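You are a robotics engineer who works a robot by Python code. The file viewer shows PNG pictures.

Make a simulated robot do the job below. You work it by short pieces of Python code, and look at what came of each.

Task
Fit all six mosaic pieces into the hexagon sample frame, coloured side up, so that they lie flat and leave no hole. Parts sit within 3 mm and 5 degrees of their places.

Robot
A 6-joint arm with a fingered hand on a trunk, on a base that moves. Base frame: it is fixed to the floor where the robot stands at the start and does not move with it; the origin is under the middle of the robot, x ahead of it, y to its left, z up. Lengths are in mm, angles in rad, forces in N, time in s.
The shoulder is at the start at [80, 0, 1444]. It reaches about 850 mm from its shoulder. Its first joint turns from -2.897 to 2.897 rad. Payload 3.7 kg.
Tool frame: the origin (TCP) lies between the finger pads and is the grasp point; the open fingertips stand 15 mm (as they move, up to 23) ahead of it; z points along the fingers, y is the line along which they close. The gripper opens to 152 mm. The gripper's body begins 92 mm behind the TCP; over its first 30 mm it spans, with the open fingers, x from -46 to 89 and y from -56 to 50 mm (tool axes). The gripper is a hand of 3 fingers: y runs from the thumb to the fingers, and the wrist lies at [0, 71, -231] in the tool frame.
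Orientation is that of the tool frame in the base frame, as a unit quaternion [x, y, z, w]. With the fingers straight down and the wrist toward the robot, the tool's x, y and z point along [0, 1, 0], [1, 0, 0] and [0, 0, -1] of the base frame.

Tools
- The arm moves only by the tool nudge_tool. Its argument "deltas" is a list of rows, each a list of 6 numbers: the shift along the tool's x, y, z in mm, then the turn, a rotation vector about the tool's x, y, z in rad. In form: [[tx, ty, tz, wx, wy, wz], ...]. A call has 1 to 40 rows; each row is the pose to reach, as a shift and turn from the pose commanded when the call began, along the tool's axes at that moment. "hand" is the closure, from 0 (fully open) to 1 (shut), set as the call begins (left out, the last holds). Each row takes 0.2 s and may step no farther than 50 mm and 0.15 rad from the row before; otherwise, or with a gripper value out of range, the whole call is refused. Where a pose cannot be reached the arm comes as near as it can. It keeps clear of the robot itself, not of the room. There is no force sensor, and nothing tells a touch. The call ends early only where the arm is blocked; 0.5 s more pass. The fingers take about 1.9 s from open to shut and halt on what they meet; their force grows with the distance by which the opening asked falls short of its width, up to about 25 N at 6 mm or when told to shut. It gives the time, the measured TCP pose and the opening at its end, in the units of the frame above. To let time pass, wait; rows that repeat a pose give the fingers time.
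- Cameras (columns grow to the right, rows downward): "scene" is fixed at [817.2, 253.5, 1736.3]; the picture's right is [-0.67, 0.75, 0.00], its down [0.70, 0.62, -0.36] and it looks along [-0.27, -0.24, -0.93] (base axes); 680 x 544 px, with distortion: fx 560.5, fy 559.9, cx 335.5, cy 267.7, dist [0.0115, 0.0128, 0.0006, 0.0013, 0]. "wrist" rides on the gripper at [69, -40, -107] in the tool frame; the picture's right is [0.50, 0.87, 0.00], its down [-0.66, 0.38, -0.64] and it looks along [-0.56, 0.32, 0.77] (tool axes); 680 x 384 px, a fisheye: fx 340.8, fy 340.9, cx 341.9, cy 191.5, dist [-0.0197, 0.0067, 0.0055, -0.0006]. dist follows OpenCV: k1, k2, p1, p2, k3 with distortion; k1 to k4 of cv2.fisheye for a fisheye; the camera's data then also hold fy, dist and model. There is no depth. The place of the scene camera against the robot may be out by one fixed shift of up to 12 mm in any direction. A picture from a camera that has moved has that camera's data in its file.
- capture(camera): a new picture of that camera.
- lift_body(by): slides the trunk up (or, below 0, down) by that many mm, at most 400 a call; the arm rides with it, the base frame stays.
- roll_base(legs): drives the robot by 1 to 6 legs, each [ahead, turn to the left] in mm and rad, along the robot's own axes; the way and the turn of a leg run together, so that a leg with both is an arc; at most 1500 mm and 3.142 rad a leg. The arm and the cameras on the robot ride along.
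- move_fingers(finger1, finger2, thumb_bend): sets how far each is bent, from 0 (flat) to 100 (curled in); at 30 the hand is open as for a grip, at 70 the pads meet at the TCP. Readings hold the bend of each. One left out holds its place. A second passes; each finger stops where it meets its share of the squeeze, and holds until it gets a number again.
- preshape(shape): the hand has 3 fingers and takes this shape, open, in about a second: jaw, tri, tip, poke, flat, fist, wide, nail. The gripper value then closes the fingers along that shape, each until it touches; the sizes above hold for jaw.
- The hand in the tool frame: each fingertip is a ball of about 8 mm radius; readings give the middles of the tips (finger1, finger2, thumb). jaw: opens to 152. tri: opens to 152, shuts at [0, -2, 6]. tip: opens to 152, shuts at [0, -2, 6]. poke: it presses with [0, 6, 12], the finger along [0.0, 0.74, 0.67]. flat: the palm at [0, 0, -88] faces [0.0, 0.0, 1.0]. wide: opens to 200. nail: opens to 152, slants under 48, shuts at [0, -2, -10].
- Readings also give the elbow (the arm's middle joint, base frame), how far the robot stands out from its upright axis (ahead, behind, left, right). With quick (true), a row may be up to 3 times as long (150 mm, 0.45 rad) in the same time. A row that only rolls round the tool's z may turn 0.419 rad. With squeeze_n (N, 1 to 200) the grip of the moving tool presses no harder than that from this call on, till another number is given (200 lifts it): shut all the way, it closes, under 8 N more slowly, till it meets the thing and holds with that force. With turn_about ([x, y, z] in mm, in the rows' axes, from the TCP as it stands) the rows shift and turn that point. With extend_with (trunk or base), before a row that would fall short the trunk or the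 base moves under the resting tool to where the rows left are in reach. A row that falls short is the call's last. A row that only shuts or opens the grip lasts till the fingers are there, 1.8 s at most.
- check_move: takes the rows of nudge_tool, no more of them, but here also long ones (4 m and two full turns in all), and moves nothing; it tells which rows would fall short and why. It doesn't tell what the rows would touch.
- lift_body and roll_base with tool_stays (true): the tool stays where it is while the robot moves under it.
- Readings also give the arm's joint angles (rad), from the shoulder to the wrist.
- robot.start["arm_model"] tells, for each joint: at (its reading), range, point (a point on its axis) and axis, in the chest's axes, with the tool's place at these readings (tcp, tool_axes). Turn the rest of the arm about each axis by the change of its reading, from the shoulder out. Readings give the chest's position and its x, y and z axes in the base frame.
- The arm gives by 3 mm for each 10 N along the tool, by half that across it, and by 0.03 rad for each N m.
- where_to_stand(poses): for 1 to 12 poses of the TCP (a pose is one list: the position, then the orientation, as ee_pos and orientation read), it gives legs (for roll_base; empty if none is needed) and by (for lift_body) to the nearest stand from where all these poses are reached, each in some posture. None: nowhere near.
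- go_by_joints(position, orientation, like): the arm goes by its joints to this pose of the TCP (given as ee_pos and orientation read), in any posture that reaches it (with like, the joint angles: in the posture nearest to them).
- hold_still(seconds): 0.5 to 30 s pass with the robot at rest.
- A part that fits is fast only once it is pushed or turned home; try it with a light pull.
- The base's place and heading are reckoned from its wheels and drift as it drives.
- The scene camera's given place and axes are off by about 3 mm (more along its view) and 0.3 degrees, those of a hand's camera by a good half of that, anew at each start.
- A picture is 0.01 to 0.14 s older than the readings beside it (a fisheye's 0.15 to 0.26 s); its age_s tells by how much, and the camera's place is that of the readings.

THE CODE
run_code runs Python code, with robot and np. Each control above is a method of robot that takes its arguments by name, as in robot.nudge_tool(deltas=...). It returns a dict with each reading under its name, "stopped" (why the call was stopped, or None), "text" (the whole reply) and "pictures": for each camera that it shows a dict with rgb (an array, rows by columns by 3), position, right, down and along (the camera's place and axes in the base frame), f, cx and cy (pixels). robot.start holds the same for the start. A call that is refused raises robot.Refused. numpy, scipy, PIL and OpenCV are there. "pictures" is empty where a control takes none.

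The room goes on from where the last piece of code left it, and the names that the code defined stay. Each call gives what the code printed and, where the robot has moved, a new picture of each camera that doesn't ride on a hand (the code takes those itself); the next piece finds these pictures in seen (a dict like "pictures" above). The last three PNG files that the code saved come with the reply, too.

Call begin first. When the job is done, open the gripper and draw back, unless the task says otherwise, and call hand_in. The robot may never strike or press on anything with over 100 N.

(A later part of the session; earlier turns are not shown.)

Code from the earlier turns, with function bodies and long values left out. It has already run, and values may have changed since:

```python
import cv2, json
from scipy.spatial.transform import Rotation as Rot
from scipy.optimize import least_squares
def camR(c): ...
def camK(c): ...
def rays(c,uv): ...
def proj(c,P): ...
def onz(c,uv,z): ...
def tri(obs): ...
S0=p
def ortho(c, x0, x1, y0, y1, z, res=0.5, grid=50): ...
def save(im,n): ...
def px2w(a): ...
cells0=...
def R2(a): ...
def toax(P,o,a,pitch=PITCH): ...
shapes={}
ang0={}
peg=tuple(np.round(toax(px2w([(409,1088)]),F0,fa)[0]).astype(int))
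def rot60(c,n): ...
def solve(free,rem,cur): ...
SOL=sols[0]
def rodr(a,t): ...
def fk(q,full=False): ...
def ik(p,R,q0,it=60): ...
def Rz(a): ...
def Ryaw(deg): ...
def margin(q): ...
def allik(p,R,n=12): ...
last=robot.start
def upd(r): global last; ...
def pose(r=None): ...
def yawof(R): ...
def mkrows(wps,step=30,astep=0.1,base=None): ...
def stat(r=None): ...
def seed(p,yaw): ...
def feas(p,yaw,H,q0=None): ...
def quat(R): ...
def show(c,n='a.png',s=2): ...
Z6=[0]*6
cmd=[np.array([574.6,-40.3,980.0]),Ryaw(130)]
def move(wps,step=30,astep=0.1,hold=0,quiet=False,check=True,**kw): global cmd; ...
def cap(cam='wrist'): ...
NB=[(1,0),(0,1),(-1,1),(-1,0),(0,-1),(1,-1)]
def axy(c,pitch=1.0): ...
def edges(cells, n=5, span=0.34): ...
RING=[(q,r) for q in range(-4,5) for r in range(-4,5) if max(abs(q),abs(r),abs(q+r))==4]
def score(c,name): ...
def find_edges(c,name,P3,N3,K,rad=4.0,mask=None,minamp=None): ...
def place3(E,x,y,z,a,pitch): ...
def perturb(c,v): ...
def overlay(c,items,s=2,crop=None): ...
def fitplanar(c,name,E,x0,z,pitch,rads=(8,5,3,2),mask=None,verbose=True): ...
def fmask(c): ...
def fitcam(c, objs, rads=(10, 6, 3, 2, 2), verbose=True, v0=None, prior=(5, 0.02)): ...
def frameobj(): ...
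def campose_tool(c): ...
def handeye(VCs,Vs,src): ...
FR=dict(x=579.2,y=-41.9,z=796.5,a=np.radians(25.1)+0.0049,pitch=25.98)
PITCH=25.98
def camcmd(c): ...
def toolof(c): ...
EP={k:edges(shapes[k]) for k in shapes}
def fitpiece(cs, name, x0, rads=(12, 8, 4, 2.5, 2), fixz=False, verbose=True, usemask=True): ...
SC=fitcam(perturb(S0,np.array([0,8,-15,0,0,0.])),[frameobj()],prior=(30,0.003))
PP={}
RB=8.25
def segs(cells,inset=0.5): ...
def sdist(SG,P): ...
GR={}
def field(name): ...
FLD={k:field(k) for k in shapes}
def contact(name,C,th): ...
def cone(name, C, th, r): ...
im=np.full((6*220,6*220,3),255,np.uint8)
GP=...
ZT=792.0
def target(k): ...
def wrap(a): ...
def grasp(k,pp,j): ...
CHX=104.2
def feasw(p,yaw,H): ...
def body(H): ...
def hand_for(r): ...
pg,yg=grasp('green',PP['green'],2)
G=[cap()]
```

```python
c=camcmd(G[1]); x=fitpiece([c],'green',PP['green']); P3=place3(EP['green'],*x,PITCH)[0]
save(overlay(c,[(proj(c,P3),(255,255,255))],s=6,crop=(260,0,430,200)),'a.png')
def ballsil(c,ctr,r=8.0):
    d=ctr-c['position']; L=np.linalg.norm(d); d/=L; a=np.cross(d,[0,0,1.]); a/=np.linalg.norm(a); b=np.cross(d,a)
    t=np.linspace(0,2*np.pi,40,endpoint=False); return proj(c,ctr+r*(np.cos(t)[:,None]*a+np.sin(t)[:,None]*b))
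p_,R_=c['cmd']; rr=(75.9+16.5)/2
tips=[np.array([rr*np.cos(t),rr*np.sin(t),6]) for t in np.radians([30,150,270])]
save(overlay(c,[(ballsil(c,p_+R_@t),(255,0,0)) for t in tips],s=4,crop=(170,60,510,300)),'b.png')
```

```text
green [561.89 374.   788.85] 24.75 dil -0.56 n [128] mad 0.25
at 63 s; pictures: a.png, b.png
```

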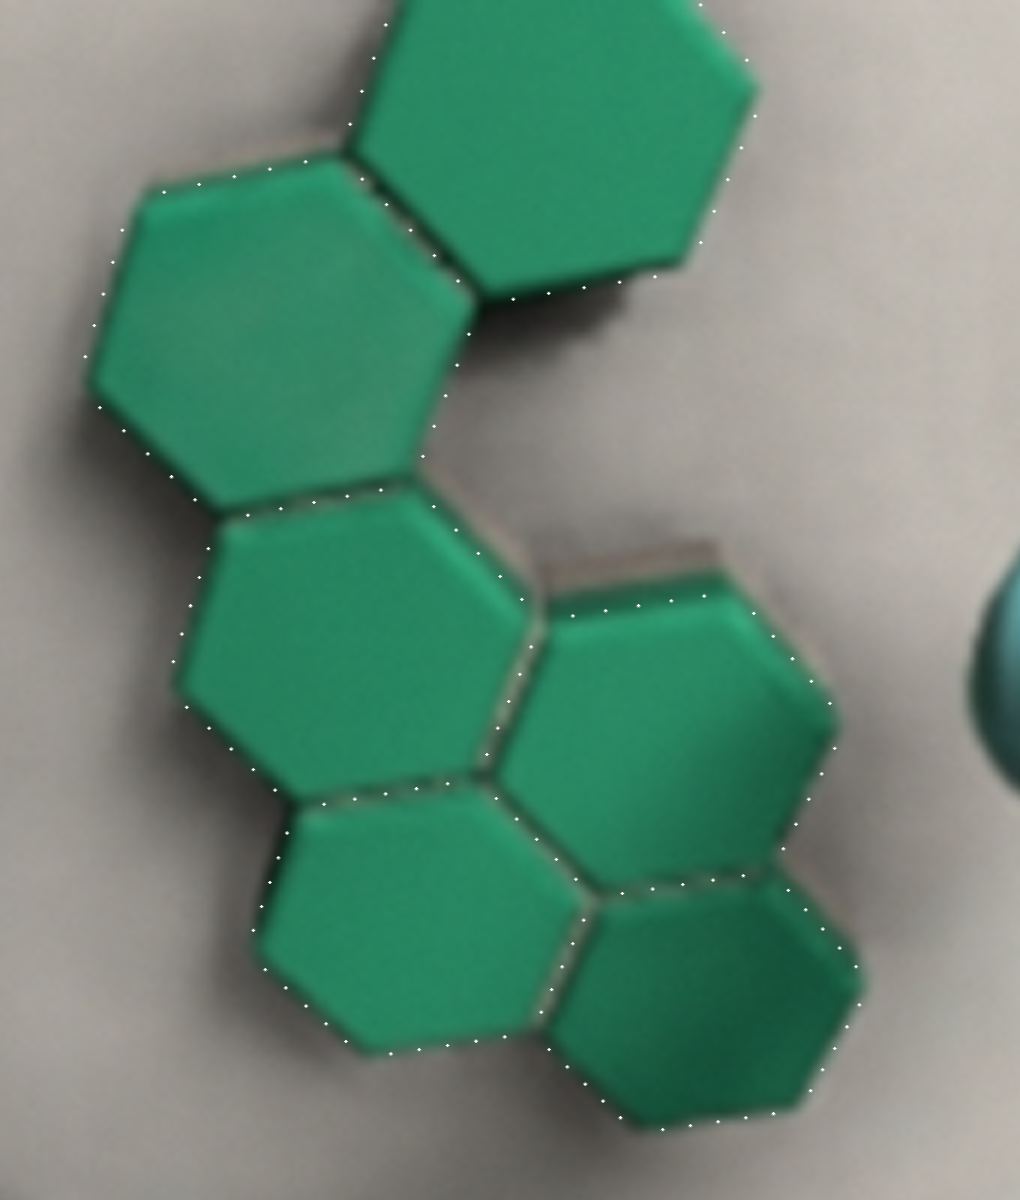

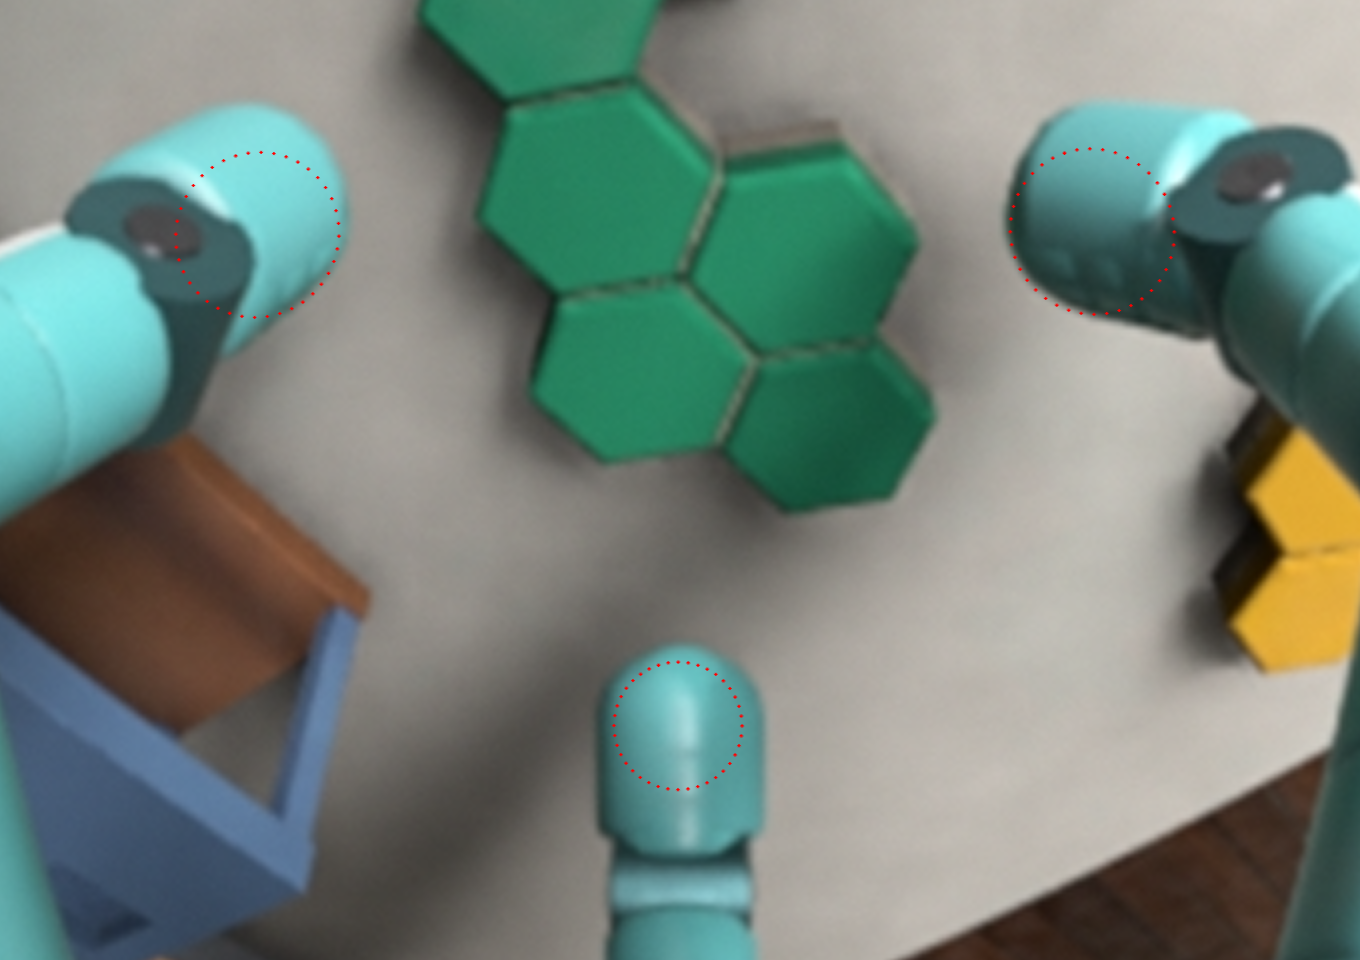

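```python
pg,yg=grasp('green',x,2); print(pg,yg); xg=x.copy()
for z in (808,801,798,796.5,795,793.5,792):
    move([((*pg,z),Ryaw(yg))],step=8,hold=2,hand=hand_for(42)); c=cap(); G.append(c)
    xg=fitpiece([camcmd(c)],'green',xg,rads=(5,3,2,2)); print('    cam z',toolof(c)[0][2].round(1),last['fingertips'])
    if xg[2]<x[2]-1.0: break
show(c)
```

```text
[591.76324923 371.24954713] -165.7502114412623
t 63.8 cmd [591.8 371.2 808. ] yaw -165.8 err [0.6 1.4 1.7] [ 0.    -0.003 -0.001] w 67.1 H 1306.2 q [-0.81, 0.62, 0.0, 1.05, -0.4, -1.08, -2.5] stop None
green [561.57 373.68 788.31] 24.58 dil -0.54 n [121] mad 0.27
    cam z 809.2 [[36.1, 21.0, 6.6], [-36.7, 21.7, 6.3], [1.0, -43.2, 6.7]]
t 64.5 cmd [591.8 371.2 801. ] yaw -165.8 err [0.3 0.6 1.8] [ 0.    -0.003 -0.001] w 67.1 H 1306.2 q [-0.81, 0.62, 0.0, 1.03, -0.4, -1.06, -2.49] stop None
green [561.72 373.96 788.12] 24.53 dil -0.54 n [120] mad 0.27
    cam z 803.6 [[36.1, 21.0, 6.6], [-36.7, 21.7, 6.3], [1.0, -43.2, 6.7]]
t 65.3 cmd [591.8 371.2 798. ] yaw -165.8 err [0.3 2.  2.8] [ 0.    -0.003 -0.001] w 67.1 H 1306.2 q [-0.81, 0.62, 0.0, 1.01, -0.4, -1.05, -2.48] stop None
green [561.94 374.03 788.41] 24.56 dil -0.50 n [124] mad 0.25
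    cam z 800.7 [[36.1, 21.0, 6.6], [-36.7, 21.7, 6.3], [1.0, -43.2, 6.7]]
t 66.0 cmd [591.8 371.2 796.5] yaw -165.8 err [-0.1  0.3  3. ] [ 0.    -0.003 -0.001] w 67.1 H 1306.2 q [-0.81, 0.62, 0.0, 1.01, -0.41, -1.04, -2.48] stop None
green [561.96 373.94 788.32] 24.56 dil -0.52 n [121] mad 0.29
    cam z 799.5 [[36.1, 21.0, 6.6], [-36.7, 21.7, 6.3], [1.0, -43.2, 6.7]]
t 66.7 cmd [591.8 371.2 795. ] yaw -165.8 err [0.3 0.5 1.7] [ 0.    -0.003 -0.001] w 67.1 H 1306.2 q [-0.81, 0.62, 0.0, 1.0, -0.41, -1.04, -2.48] stop None
green [561.8  373.67 788.05] 24.57 dil -0.50 n [119] mad 0.25
    cam z 797.5 [[36.1, 21.0, 6.6], [-36.7, 21.7, 6.3], [1.0, -43.2, 6.7]]
t 67.4 cmd [591.8 371.2 793.5] yaw -165.8 err [1.3 0.4 3.5] [ 0.    -0.003 -0.001] w 67.1 H 1306.2 q [-0.81, 0.62, 0.0, 0.99, -0.41, -1.03, -2.48] stop None
green [561.14 374.03 787.85] 24.6 dil -0.52 n [121] mad 0.22
    cam z 797.2 [[36.1, 21.0, 6.6], [-36.7, 21.7, 6.3], [1.0, -43.2, 6.7]]
at 67 s; pictures: scene, a.png
```

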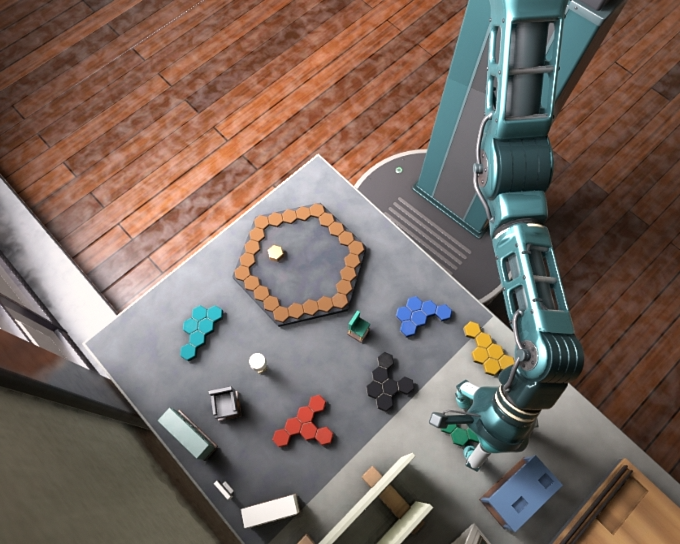

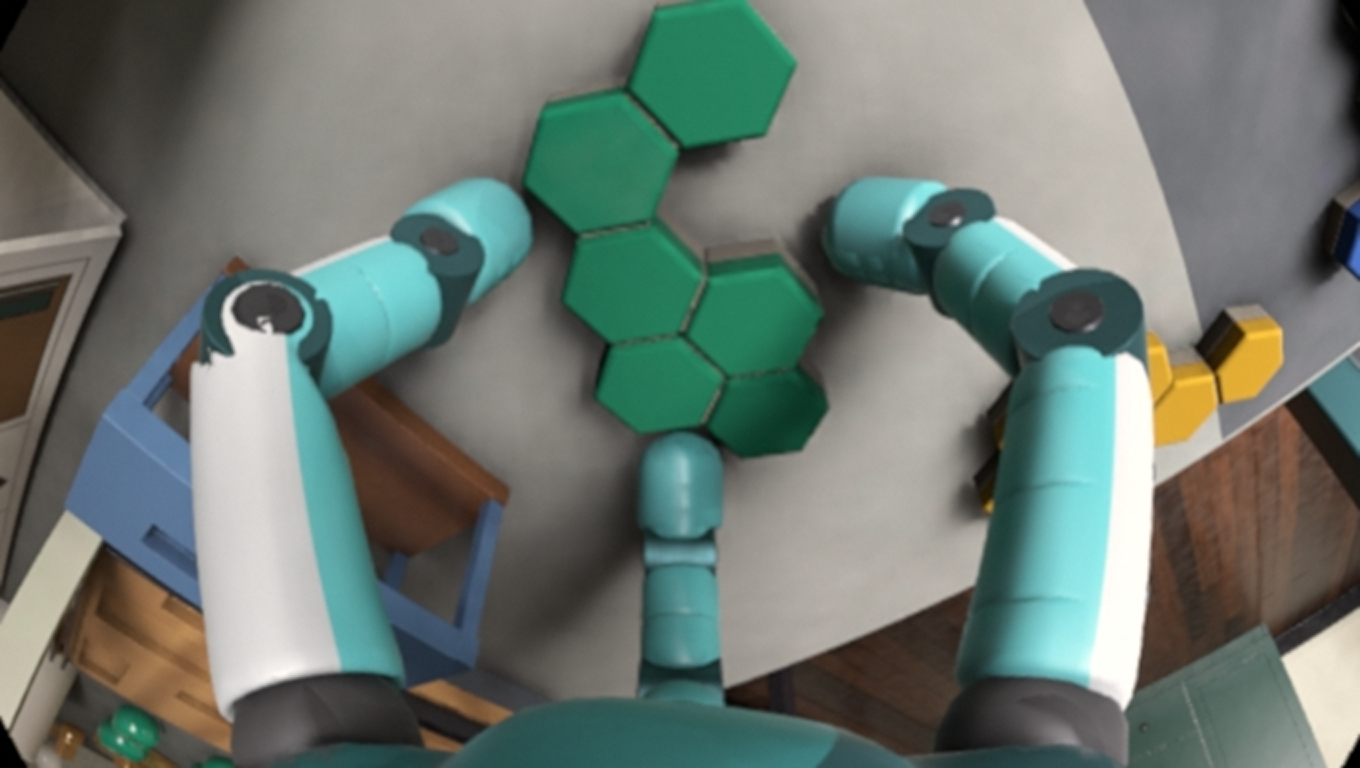

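```python
for z in (792.2,794.3):
    move([((*pg,z),Ryaw(yg))],step=8,hold=2); c=cap(); G.append(c)
    xg=fitpiece([camcmd(c)],'green',xg,rads=(5,3,2,2)); print('    cam z',toolof(c)[0][2].round(1),last['fingertips'])
```

```text
t 68.1 cmd [591.8 371.2 792.2] yaw -165.8 err [1.2 0.5 4.6] [ 0.002 -0.001 -0.001] w 67.5 H 1306.2 q [-0.81, 0.63, 0.0, 0.98, -0.41, -1.03, -2.48] stop None
green [561.32 373.92 786.56] 24.5 dil -0.50 n [119] mad 0.23
    cam z 797.0 [[36.1, 21.0, 6.6], [-36.7, 21.7, 6.3], [1.0, -43.2, 6.7]]
t 68.8 cmd [591.8 371.2 794.3] yaw -165.8 err [1.1 0.7 2.6] [ 0.002 -0.001 -0.001] w 67.7 H 1306.1 q [-0.81, 0.62, 0.0, 0.99, -0.41, -1.03, -2.48] stop None
green [561.3  373.67 788.67] 24.52 dil -0.50 n [123] mad 0.25
    cam z 797.1 [[37.3, 21.4, 6.0], [-36.7, 21.7, 6.3], [1.0, -43.2, 6.7]]
at 69 s; pictures: scene
```

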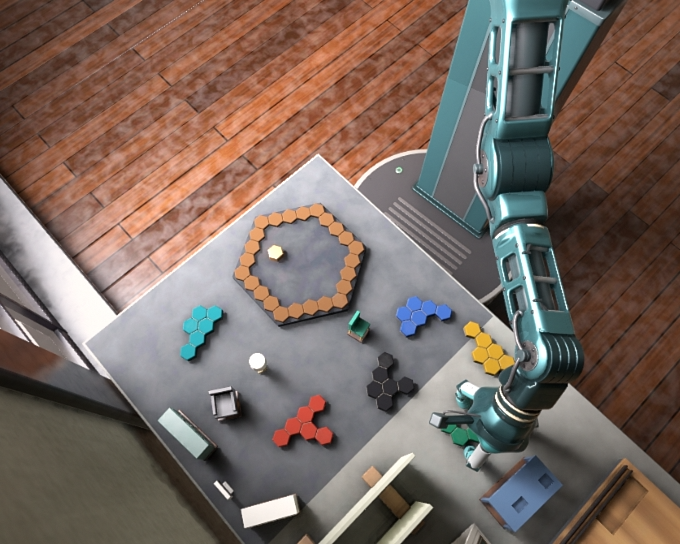

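```python
move([((*pg,795.0),Ryaw(yg))],step=8,hold=2); c=cap()
xg=fitpiece([camcmd(c)],'green',xg,rads=(5,3,2,2))
r=move([((*pg,795.0),Ryaw(yg))],hold=5,hand=1,squeeze_n=10); print(r['fingertips'],r['bend']); c1=cap()
x1=fitpiece([camcmd(c1)],'green',xg,rads=(5,3,2,2))
r=move([((*pg,807.0),Ryaw(yg))],step=4,hold=3); print(r['fingertips'],r['bend']); c2=cap()
x2=fitpiece([camcmd(c2)],'green',xg+[0,0,12,0],rads=(5,3,2,2))
show(c1,'a.png'); show(c2,'b.png')
```

```text
t 69.5 cmd [591.8 371.2 795. ] yaw -165.8 err [0.9 0.3 1.5] [ 0.002 -0.001 -0.001] w 67.7 H 1306.1 q [-0.81, 0.62, 0.0, 1.0, -0.41, -1.03, -2.48] stop None
green [561.31 373.59 788.44] 24.6 dil -0.49 n [120] mad 0.25
t 71.5 cmd [591.8 371.2 795. ] yaw -165.8 err [1.  0.4 1.2] [ 0.002 -0.001 -0.001] w 47.4 H 1306.2 q [-0.81, 0.62, 0.0, 0.99, -0.41, -1.03, -2.48] stop None
[[28.1, 15.6, 5.1], [-27.0, 16.2, 5.2], [-0.2, -29.1, 6.8]] [57.0, 57.0, 58.0]
green [560.34 373.62 789.04] 23.63 dil -0.48 n [105] mad 0.15
t 72.8 cmd [591.8 371.2 807. ] yaw -165.8 err [0.9 1.7 2. ] [ 0.002 -0.001 -0.001] w 47.4 H 1306.2 q [-0.81, 0.62, 0.0, 1.05, -0.4, -1.08, -2.5] stop None
[[28.1, 15.6, 5.1], [-27.0, 16.2, 5.2], [-0.2, -29.1, 6.8]] [57.0, 57.0, 58.0]
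green [560.37 373.67 800.98] 23.58 dil -0.49 n [105] mad 0.20
at 73 s; pictures: scene, a.png, b.png
```

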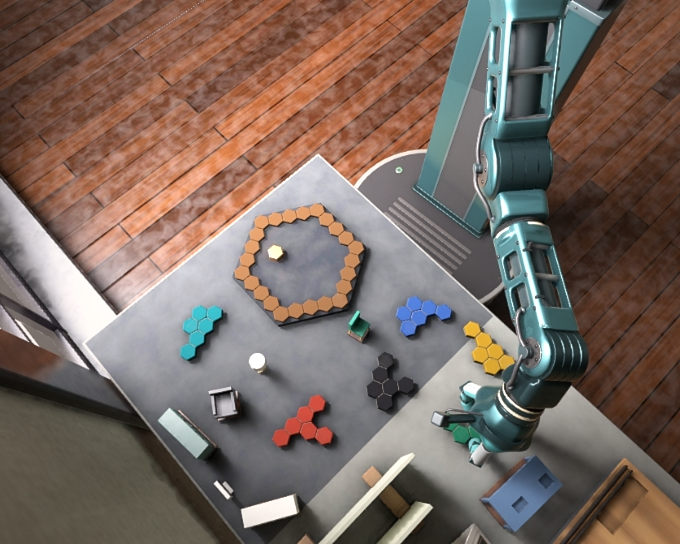

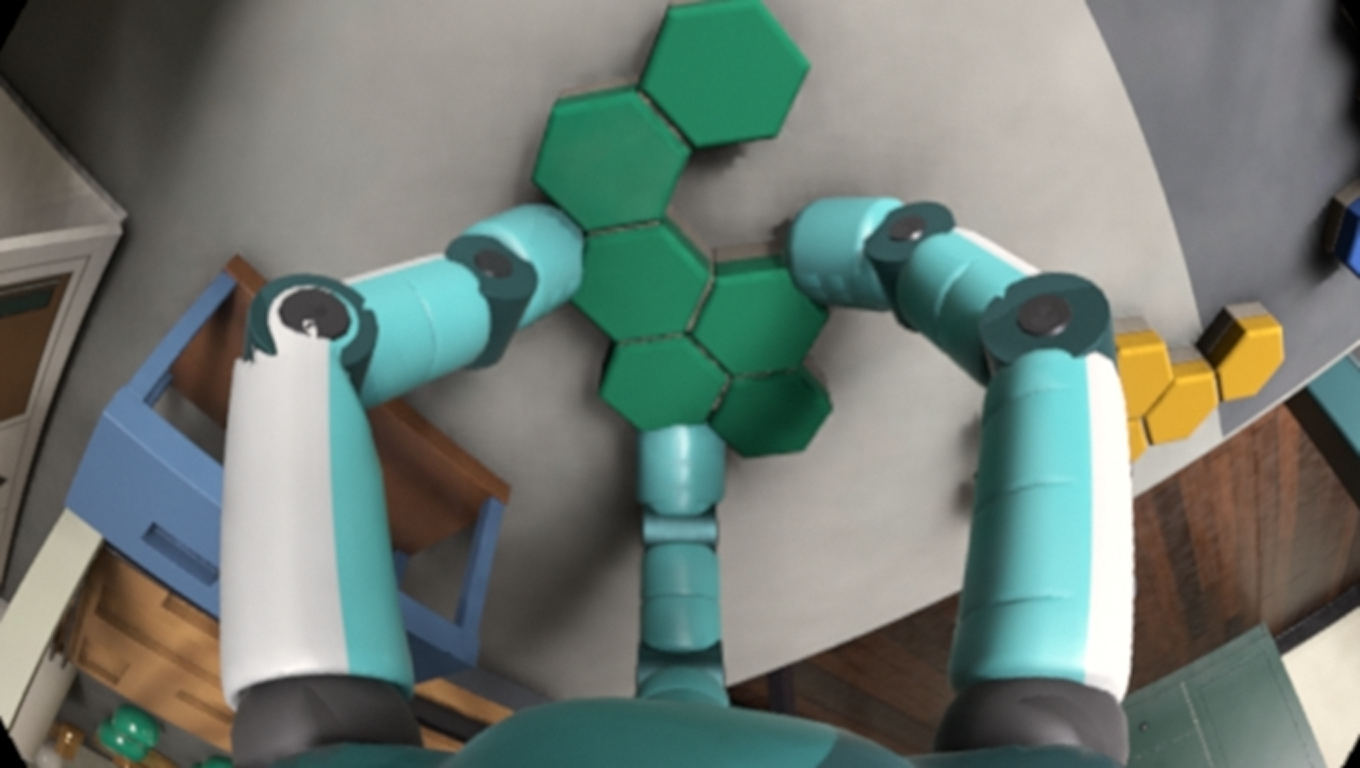

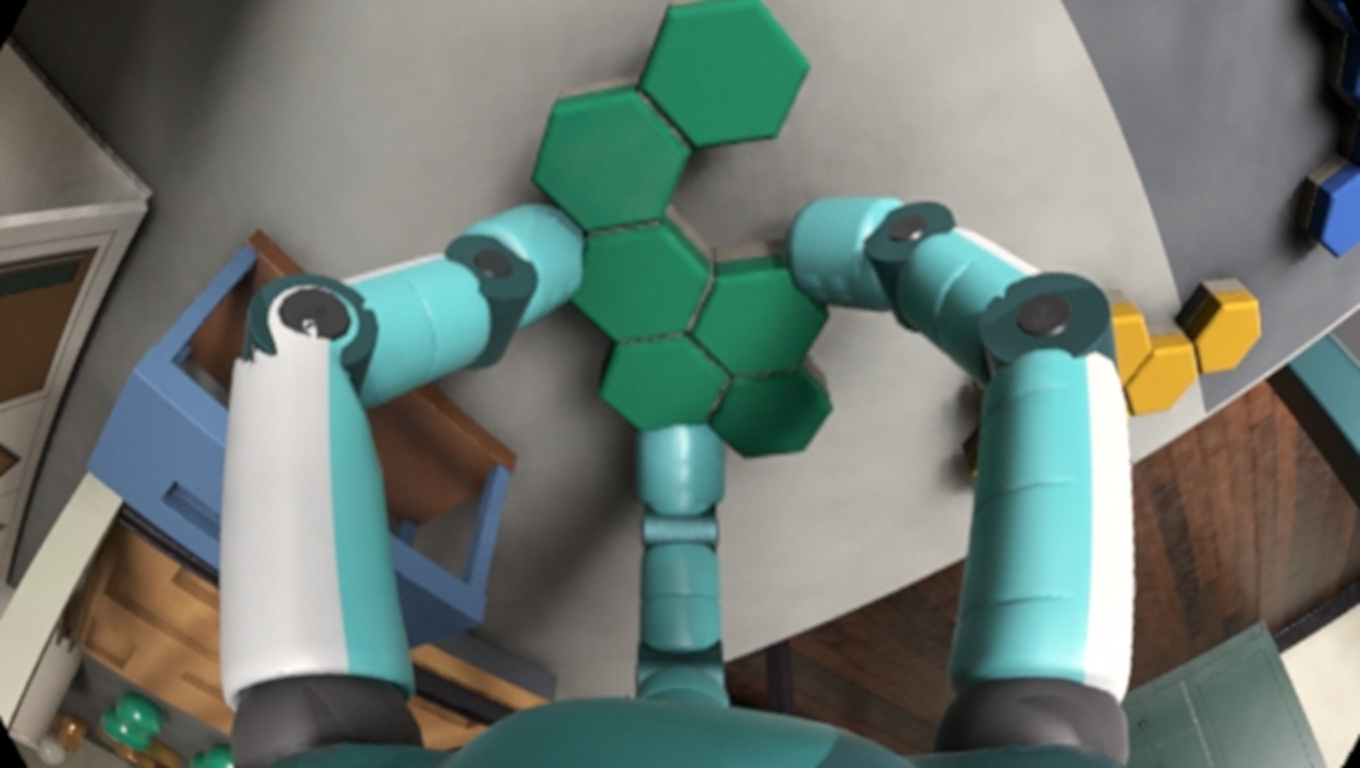

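```python
def gbj(p,yaw):
    global cmd
    H=last['chest position'][2]; q,ok=feas((p[0]-CHX,p[1],p[2]),yaw,H); assert ok and margin(q)>0.03,(q,ok)
    r=upd(robot.go_by_joints(position=[float(v) for v in p],orientation=quat(Ryaw(yaw)),like=q.tolist()))
    cmd=[np.array(p,float),Ryaw(yaw)]
    r=upd(robot.hold_still(seconds=0.7)); stat()
move([((*pg,900),Ryaw(yg))],step=20)
body(1430)
move([((570,150,1000),Ryaw(170)),((560,20,980),Ryaw(140))],step=30)
c=cap()
gbj((560,0,960),-135)
c3=cap(); show(c,'a.png'); show(c3,'b.png'); print(last['fingertips'])
```

```text
t 74.3 cmd [591.8 371.2 900. ] yaw -165.8 err [-0.1 -0.3  1.4] [ 0.003 -0.002 -0.001] w 47.0 H 1306.1 q [-0.81, 0.66, 0.0, 1.33, -0.35, -1.38, -2.62] stop None
H [103.8, 0.4, 1429.3] err [1.2 0.8 0.8] None
t 80.7 cmd [560.  20. 980.] yaw 140.0 err [-0.4  1.9  2.1] [-0.    -0.004 -0.004] w 45.9 H 1429.3 q [-0.21, 0.16, 0.0, 1.99, -0.53, -1.66, -2.42] stop None
Traceback (most recent call last):
  File "code27", line 12, in <module>
    gbj((560,0,960),-135)
    ~~~^^^^^^^^^^^^^^^^^^
  File "code27", line 5, in gbj
    r=upd(robot.go_by_joints(position=[float(v) for v in p],orientation=quat(Ryaw(yaw)),like=q.tolist()))
          ~~~~~~~~~~~~~~~~~~^^^^^^^^^^^^^^^^^^^^^^^^^^^^^^^^^^^^^^^^^^^^^^^^^^^^^^^^^^^^^^^^^^^^^^^^^^^^
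Refused: it found no way there; nothing moved
at 81 s; pictures: scene
```

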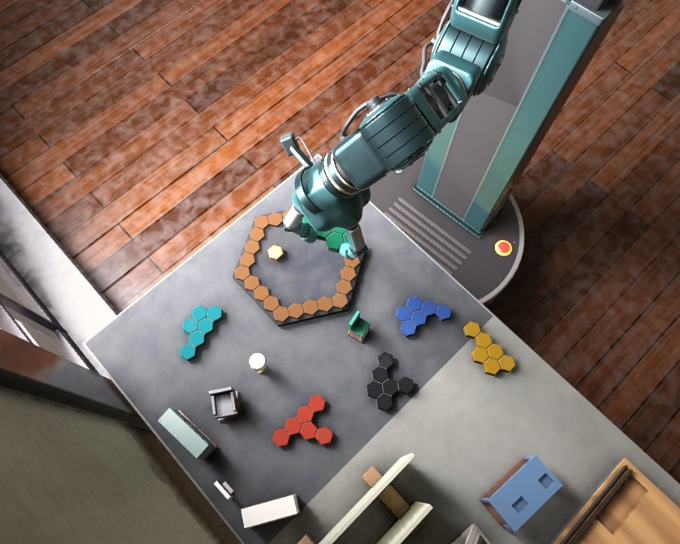

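```python
c3=cap(); show(c3,'a.png'); print(last['fingertips'])
def inhand(c,name,x_t,**kw):
    # x_t: pose of the piece for a tool at the origin with yaw 0
    d=dict(c); d['cmd']=(np.zeros(3),Ryaw(0)); return fitpiece([camcmd(d)],name,x_t,**kw)
def tohand(x,cm):
    a=np.radians(yawof(cm[1])); return np.r_[R2(-a)@(x[:2]-cm[0][:2]),x[2]-cm[0][2],x[3]-a]
h2=inhand(c2,'green',tohand(x2,c2['cmd']),rads=(3,2,2)); h3=inhand(c3,'green',h2,rads=(5,3,2,2))
def Ry(deg): return Rot.from_euler('y',np.radians(deg)).as_matrix()
def swing(p,y0,y1,T=22,n=16):
    return [(p,Ry(-T*max(0,np.cos(np.radians(y)*90/135)))@Ryaw(y)) for y in np.linspace(y0,y1,n+1)[1:]]
def simpath(wps,H=None,q=None):
    H=H or last['chest position'][2]; q=np.array(last['joint angles']) if q is None else q; ms=[]
    rows=mkrows(wps,20,0.1,base=cmd)
    for r_ in rows:
        p=cmd[0]+cmd[1]@r_[:3]; R=cmd[1]@Rot.from_rotvec(r_[3:]).as_matrix()
        q,ok=ik(p-[CHX,0,H],R,q); ms.append(margin(q) if ok else -1)
    return min(ms),q
for p_ in ((560,0,930),(600,0,930),(620,0,950)):
    for T in (15,22,30):
        print(p_,T,simpath(swing(p_,140,-135,T)))
```

```text
[[28.7, 15.7, 5.7], [-27.0, 16.2, 5.2], [-0.2, -29.1, 6.8]]
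green [ 29.83 -10.08  -6.02] 189.33 dil -0.49 n [105] mad 0.20
green [ 28.71 -11.42  -5.84] 185.25 dil -0.59 n [112] mad 0.37
(560, 0, 930) 15 (-1, array([ 0.15247093,  0.11509447,  0.        ,  1.84254532,  0.54616326,
       -1.50755732,  2.2961909 ]))
(560, 0, 930) 22 (-1, array([ 0.15247015,  0.11509441,  0.        ,  1.8425455 ,  0.54616246,
       -1.50755719,  2.29619178]))
(560, 0, 930) 30 (-1, array([ 0.15246922,  0.11509425,  0.        ,  1.84254601,  0.54616158,
       -1.50755714,  2.29619283]))
(600, 0, 930) 15 (-1, array([ 0.13600733,  0.22748076,  0.        ,  1.68961601,  0.54092332,
       -1.46490953,  2.28834672]))
(600, 0, 930) 22 (-1, array([ 0.13600672,  0.22748068,  0.        ,  1.6896162 ,  0.54092264,
       -1.46490946,  2.28834746]))
(600, 0, 930) 30 (-1, array([ 0.136006  ,  0.22748047,  0.        ,  1.68961679,  0.54092188,
       -1.46490951,  2.28834837]))
(620, 0, 950) 15 (-1, array([ 0.12904505,  0.29785202,  0.        ,  1.66356863,  0.53590424,
       -1.49963276,  2.31676584]))
(620, 0, 950) 22 (-1, array([ 0.12904453,  0.29785194,  0.        ,  1.66356882,  0.53590364,
       -1.49963272,  2.31676644]))
(620, 0, 950) 30 (-1, array([ 0.12904392,  0.29785171,  0.        ,  1.66356943,  0.53590297,
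       -1.4996328 ,  2.3167672 ]))
at 81 s; pictures: a.png
```

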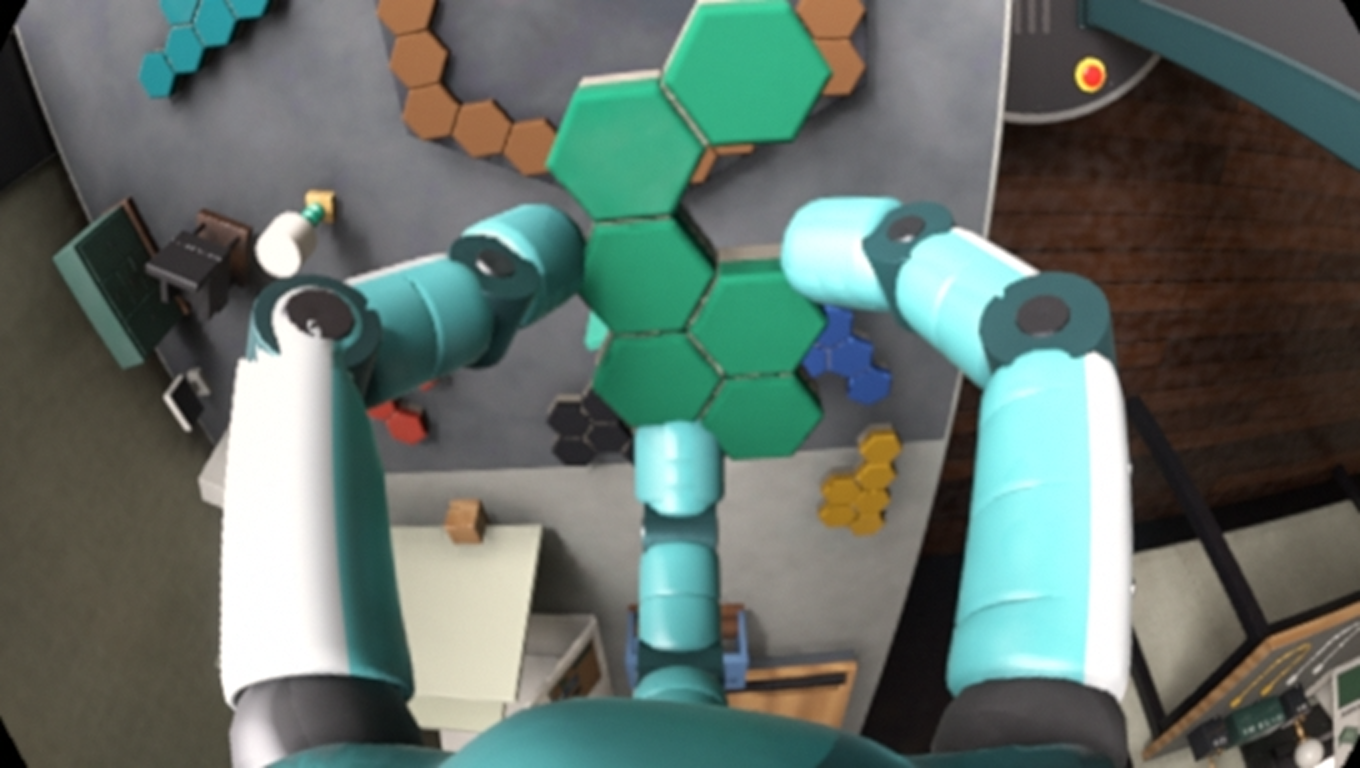

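```python
def simpath(wps,H=None,q=None,base=None):
    base=base or cmd
    H=H or last['chest position'][2]; q=np.array(last['joint angles']) if q is None else q; ms=[]
    rows=mkrows(wps,30,0.14,base=base)
    for r_ in rows:
        p=base[0]+base[1]@r_[:3]; R=base[1]@Rot.from_rotvec(r_[3:]).as_matrix()
        q,ok=ik(p-[CHX,0,H],R,q,150); ms.append(margin(q) if ok else -1)
    return np.round(ms,2),q.round(2)
for p_ in ((560,0,900),(600,0,930)):
    for T in (22,30):
        print(p_,T,*simpath(swing(p_,140,-135,T)))
```

```text
(560, 0, 900) 22 [ 0.42  0.47  0.52  0.47  0.43  0.38  0.34  0.29  0.24  0.2   0.16  0.11
  0.07  0.04  0.   -1.   -1.   -1.   -1.   -1.   -1.   -1.   -1.   -1.
 -1.   -1.   -1.   -1.   -1.   -1.   -1.   -1.   -1.    0.    0.04  0.08
  0.12  0.16  0.2   0.25  0.3   0.34  0.39  0.44  0.48  0.52  0.56  0.59] [ 0.15  0.1   0.    1.75  0.55 -1.41  2.24]
(560, 0, 900) 30 [ 0.42  0.48  0.53  0.5   0.46  0.42  0.38  0.33  0.29  0.25  0.22  0.18
  0.15  0.12  0.09  0.06  0.04  0.02  0.   -1.   -1.   -1.   -1.   -1.
 -1.   -1.   -1.   -1.   -1.    0.01  0.02  0.04  0.06  0.09  0.12  0.15
  0.18  0.22  0.26  0.3   0.34  0.38  0.42  0.46  0.5   0.54  0.57  0.59] [ 0.15  0.1   0.    1.75  0.55 -1.41  2.24]
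(600, 0, 930) 22 [ 0.4   0.44  0.47  0.43  0.39  0.35  0.3   0.25  0.21  0.16  0.12  0.08
  0.03 -1.   -1.   -1.   -1.   -1.   -1.   -1.   -1.   -1.   -1.   -1.
 -1.   -1.   -1.   -1.   -1.   -1.   -1.   -1.   -1.   -1.   -1.    0.04
  0.08  0.12  0.17  0.21  0.26  0.31  0.35  0.39  0.44  0.48  0.51  0.54] [ 0.14  0.23  0.    1.69  0.54 -1.46  2.29]
(600, 0, 930) 30 [ 0.41  0.45  0.48  0.45  0.42  0.38  0.34  0.3   0.25  0.21  0.17  0.14
  0.1   0.07  0.04  0.01 -1.   -1.   -1.   -1.   -1.   -1.   -1.   -1.
 -1.   -1.   -1.   -1.   -1.   -1.   -1.   -1.    0.01  0.04  0.07  0.1
  0.14  0.18  0.22  0.26  0.3   0.34  0.38  0.42  0.46  0.49  0.52  0.54] [ 0.14  0.23  0.    1.69  0.54 -1.46  2.29]
at 81 s; pictures: none, as the robot has not moved
```

```python
def swing(p,y0,y1,T=22,dx=60,n=16):
    out=[]
    for y in np.linspace(y0,y1,n+1)[1:]:
        f=max(0,np.cos(np.radians(y)*90/135)); out.append((np.array(p)+[dx*f,0,0],Ry(-T*f)@Ryaw(y)))
    return out
for p_,T,dx in (((590,0,910),22,80),((590,0,910),28,100),((590,0,930),28,110),((600,0,930),30,130),((590,0,910),22,110)):
    m,q=simpath(swing(p_,140,-135,T,dx)); print(p_,T,dx,m.min(),len(m))
```

```text
(590, 0, 910) 22 80 -1.0 48
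(590, 0, 910) 28 100 0.1 48
(590, 0, 930) 28 110 0.05 48
(600, 0, 930) 30 130 0.16 48
(590, 0, 910) 22 110 0.09 48
at 81 s; pictures: none, as the robot has not moved
```

```python
def doswing(y0,y1):
    w=swing((595,-50,935),y0,y1,30,130); m,q=simpath(w); print('margin',m.min()); assert m.min()>0.03
    move(w[:8],step=40,astep=0.14,quiet=True); move(w[8:],step=40,astep=0.14)
def toolfor(tg,h):
    a=tg[3]-h[3]; return np.r_[tg[:2]-R2(a)@h[:2],tg[2]-h[2]],wrap(np.degrees(a))
FITZ=8.6  # fit plane over the underside of a piece
def target(k):
    n,cc=SOL[k]; p=np.array([FR['x'],FR['y']])+R2(FR['a'])@axy(cc[0],PITCH)[0]
    return np.array([p[0],p[1],FR['z']-4+FITZ,FR['a']+n*np.pi/3])
upd(robot.nudge_tool(deltas=[Z6],squeeze_n=6))
doswing(140,-125)
pt,yt=toolfor(target('green'),h3); print(pt,yt)
move([((*pt[:2],880),Ryaw(yt)),((*pt[:2],pt[2]+18),Ryaw(yt))],hold=2)
c4=cap(); h4=inhand(c4,'green',h3,rads=(8,5,3,2,2)); cf=fitcam(camcmd(c4),[frameobj()],rads=(6,3,2,2)); print(last['fingertips'])
show(c4)
```

```text
margin 0.12
t 92.0 cmd [610.1 -50.  935. ] yaw -125.0 err [-1.3  0.6  1.6] [ 0.004  0.001 -0.001] w 45.9 H 1429.3 q [0.28, 0.28, 0.0, 1.63, 0.67, -1.58, 2.0] stop None
[552.6087009   13.95144559 806.93787503] -99.86870599279042
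t 94.3 cmd [552.6  14.  824.9] yaw -99.9 err [-0.4 -1.8 -0.9] [ 0.006 -0.003 -0.   ] w 46.0 H 1429.3 q [0.16, 0.19, 0.0, 1.34, 0.7, -1.53, 1.56] stop None
green [ 28.86 -12.1   -7.19] 184.34 dil -0.48 n [122] mad 0.43
dv [-0.7  -0.03 -0.01] [ 0.003  -0.0036  0.0066] dil [-0.28] n [309] mad 0.20
[[28.6, 17.4, 6.4], [-27.0, 16.2, 5.2], [0.6, -30.1, 7.1]]
at 94 s; pictures: scene, a.png
```

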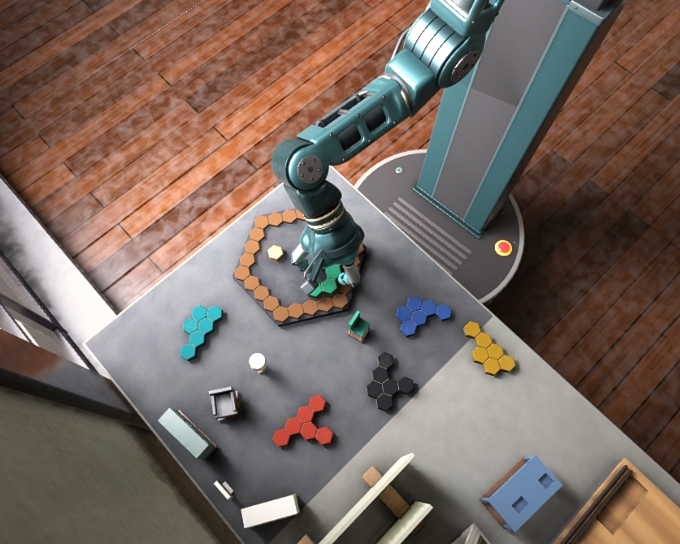

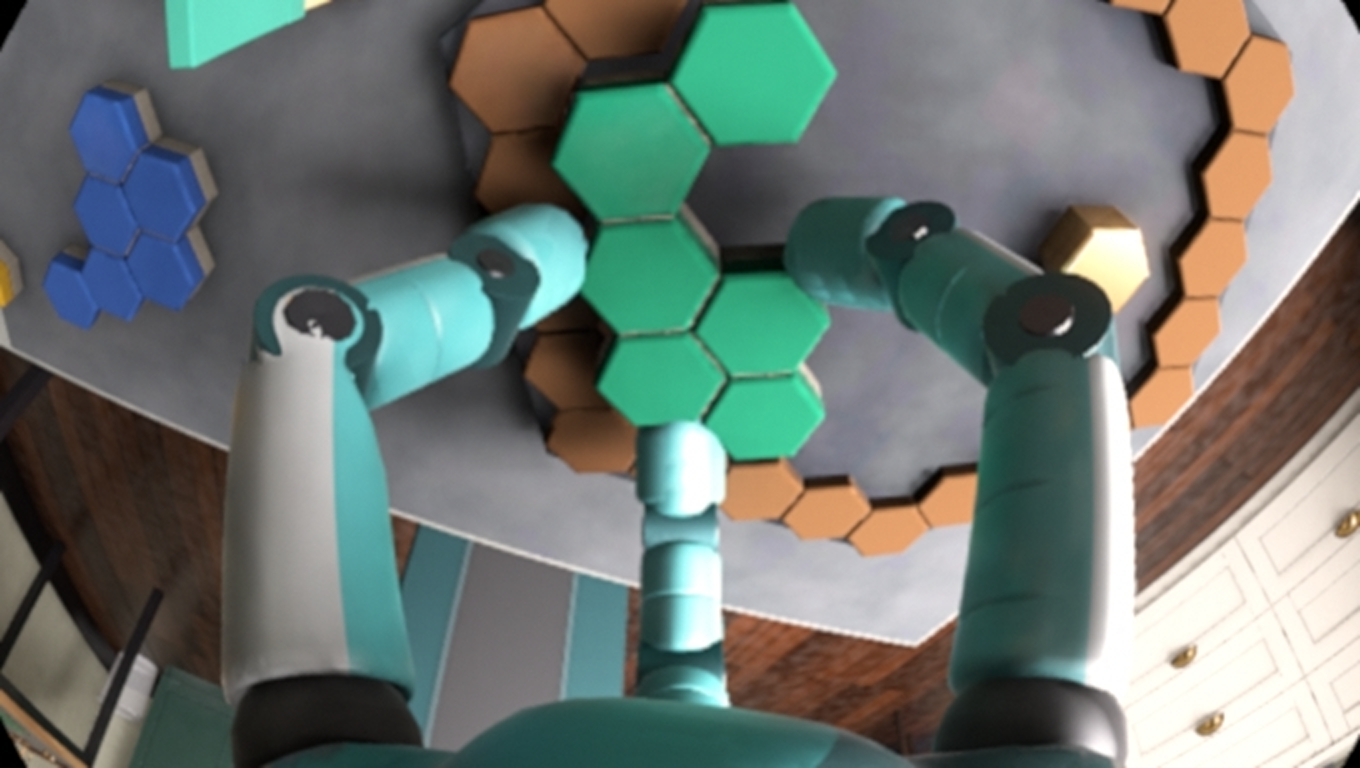

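```python
def score(c,name):
    key='sc2_'+name
    if key in c: return c[key]
    im=c['rgb'].astype(np.float32); R,G,Bl=im[...,0],im[...,1],im[...,2]; L=(R+G+Bl)/3
    s={'frame':lambda:R-Bl,'red':lambda:R-G,'yellow':lambda:(R+G)/2-Bl,'blue':lambda:Bl-R,'green':lambda:G-R,'teal':lambda:(G+Bl)/2-R,'black':lambda:-L,'lum':lambda:L,'nlum':lambda:-L}[name]()
    c[key]=s; return s
def tipmask(c):
    # the fingers, as balls along their links
    d=dict(c); d['cmd']=(np.zeros(3),np.eye(3)); cc=camcmd(d); m=np.zeros(c['rgb'].shape[:2],np.uint8)
    for j,t in enumerate(c['tips']):
        u=np.r_[t[:2]/np.linalg.norm(t[:2]),0]; r=np.linalg.norm(t[:2])
        pts=[(t+u*1.0+[0,0,1],11.0),(t+u*7+[0,0,-9],11.5),(t+u*14+[0,0,-17],11),(t+u*20+[0,0,-26],11),(t+u*27+[0,0,-36],12)]
        for (a,ra),(b,rb) in zip(pts[:-1],pts[1:]):
            h=cv2.convexHull(np.r_[ballsil(cc,a,ra),ballsil(cc,b,rb)].astype(np.float32)); cv2.fillConvexPoly(m,h.round().astype(np.int32),1)
    return m>0
EP={k:edges(shapes[k],7,0.36) for k in shapes}
def model6(name,x,c,dil=-0.5,tside=3.5):
    P,N,K=EP[name]; com=axy(shapes[name],PITCH).mean(0)
    Rm=Rot.from_rotvec([x[4],x[5],0]).as_matrix()@Rz(x[3]); o=np.r_[x[:2]+R2(x[3])@com,x[2]]
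    P3=np.c_[P*PITCH-com,np.zeros(len(P))]@Rm.T+o; N3=np.c_[N,np.zeros(len(N))]@Rm.T; up=Rm[:,2]
    v=P3-c['position']; hv=(v*N3).sum(1)/-(v@up)
    P3=P3+N3*(K==0)[:,None]*dil
    near=(K==0)&(hv<0); P3[near]-=up*tside
    far=(K==0)&(hv>1); P3[far]+=(up-N3[far])*1.2
    return P3,N3,K,hv
def fit6(c,name,x0,rads=(6,3.5,2.5,2),tilt=True,verbose=True,mask=True,usenear=False,zw=0.02):
    x=np.r_[x0,0,0][:6].astype(float); dil=-0.5; mk=tipmask(c) if mask else None; z0=x[2]
    for rad in rads:
        P3,N3,K,hv=model6(name,x,c,dil); m,nn,ok=find_edges(c,name,P3,N3,K,rad,mk)
        if rad>4: ok&=K==0
        elif not usenear: ok&=~((K==0)&(hv<-0.12))
        ok&=~((K==1)&(np.abs(hv)>0.95))
        def res(v):
            P3=model6(name,v[:6],c,v[6])[0]
            return np.r_[np.sum((proj(c,P3)-m)*nn,1)[ok],(v[6]+.5)*3,(v[2]-z0)*(3 if rad>4 else zw),v[4:6]*(5 if tilt and rad<=4 else 2000)]
        o=least_squares(lambda v:np.r_[np.sign(res(v)[:-4])*np.sqrt(np.log1p((res(v)[:-4]/(.15*rad))**2))*.15*rad,res(v)[-4:]],np.r_[x,dil],x_scale=[1,1,1,.01,.01,.01,1]); x=o.x[:6]; dil=o.x[6]
    r_=res(o.x)[:-4]
    if verbose: print(name,x[:3].round(2),'a %.2f'%np.degrees(x[3]),'tilt',np.degrees(x[4:]).round(2),'dil %.2f'%dil,'n',ok.sum(),'mad %.2f'%np.median(np.abs(r_)))
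    c['dbg_'+name]=(proj(c,model6(name,x,c,dil)[0]),m[ok])
    return x
def handcam(c):
    d=dict(c); d['cmd']=(np.zeros(3),Ryaw(0)); return camcmd(d)
for c in G[:6]: fit6(camcmd(c),'green',xg,tilt=False)
for c in G[:6]: fit6(camcmd(c),'green',xg)
print()
for c,h in ((c1,h2),(c2,h2),(c3,h3),(c4,h4)):
    cc=handcam(c); h6=fit6(cc,'green',h)
im=overlay(cc,[(cc['dbg_green'][0],(255,255,255)),(cc['dbg_green'][1],(255,0,0))],s=4)
mk=cv2.resize(tipmask(c4).astype(np.uint8),None,fx=4,fy=4,interpolation=cv2.INTER_NEAREST); im[cv2.morphologyEx(mk,cv2.MORPH_GRADIENT,np.ones((2,2)))>0]=(255,255,0)
save(im[:1150,760:1960],'a.png')
```

```text
green [561.87 374.43 788.57] a 24.85 tilt [-0.  0.] dil -0.69 n 148 mad 0.18
green [561.72 374.14 788.75] a 24.83 tilt [0. 0.] dil -0.65 n 149 mad 0.18
green [561.45 373.73 788.38] a 24.66 tilt [0. 0.] dil -0.64 n 146 mad 0.19
green [561.7  373.93 788.32] a 24.59 tilt [0. 0.] dil -0.64 n 148 mad 0.24
green [561.86 374.09 788.56] a 24.61 tilt [0. 0.] dil -0.63 n 149 mad 0.25
green [561.87 374.06 788.35] a 24.61 tilt [0. 0.] dil -0.64 n 149 mad 0.23
green [561.57 374.84 787.77] a 24.97 tilt [-1.1   0.65] dil -0.62 n 148 mad 0.15
green [561.69 374.17 788.55] a 24.82 tilt [0.11 0.15] dil -0.62 n 150 mad 0.16
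green [561.39 373.74 788.09] a 24.66 tilt [0.37 0.07] dil -0.59 n 146 mad 0.16
green [561.61 373.93 788.02] a 24.62 tilt [ 0.52 -0.02] dil -0.59 n 147 mad 0.18
green [561.83 374.07 788.36] a 24.61 tilt [ 0.41 -0.02] dil -0.58 n 148 mad 0.23
green [561.78 374.1  788.07] a 24.62 tilt [0.33 0.07] dil -0.60 n 149 mad 0.18

green [ 29.91 -10.01  -5.83] a 189.37 tilt [-0.15  0.2 ] dil -0.55 n 113 mad 0.14
green [ 29.88 -10.08  -5.98] a 189.29 tilt [-0.35  0.24] dil -0.54 n 114 mad 0.14
green [ 28.76 -11.63  -5.96] a 185.09 tilt [-0.91  0.29] dil -0.63 n 122 mad 0.18
green [ 28.52 -11.97  -6.66] a 184.49 tilt [ 0.82 -2.4 ] dil -0.38 n 123 mad 0.19
at 94 s; pictures: a.png
```

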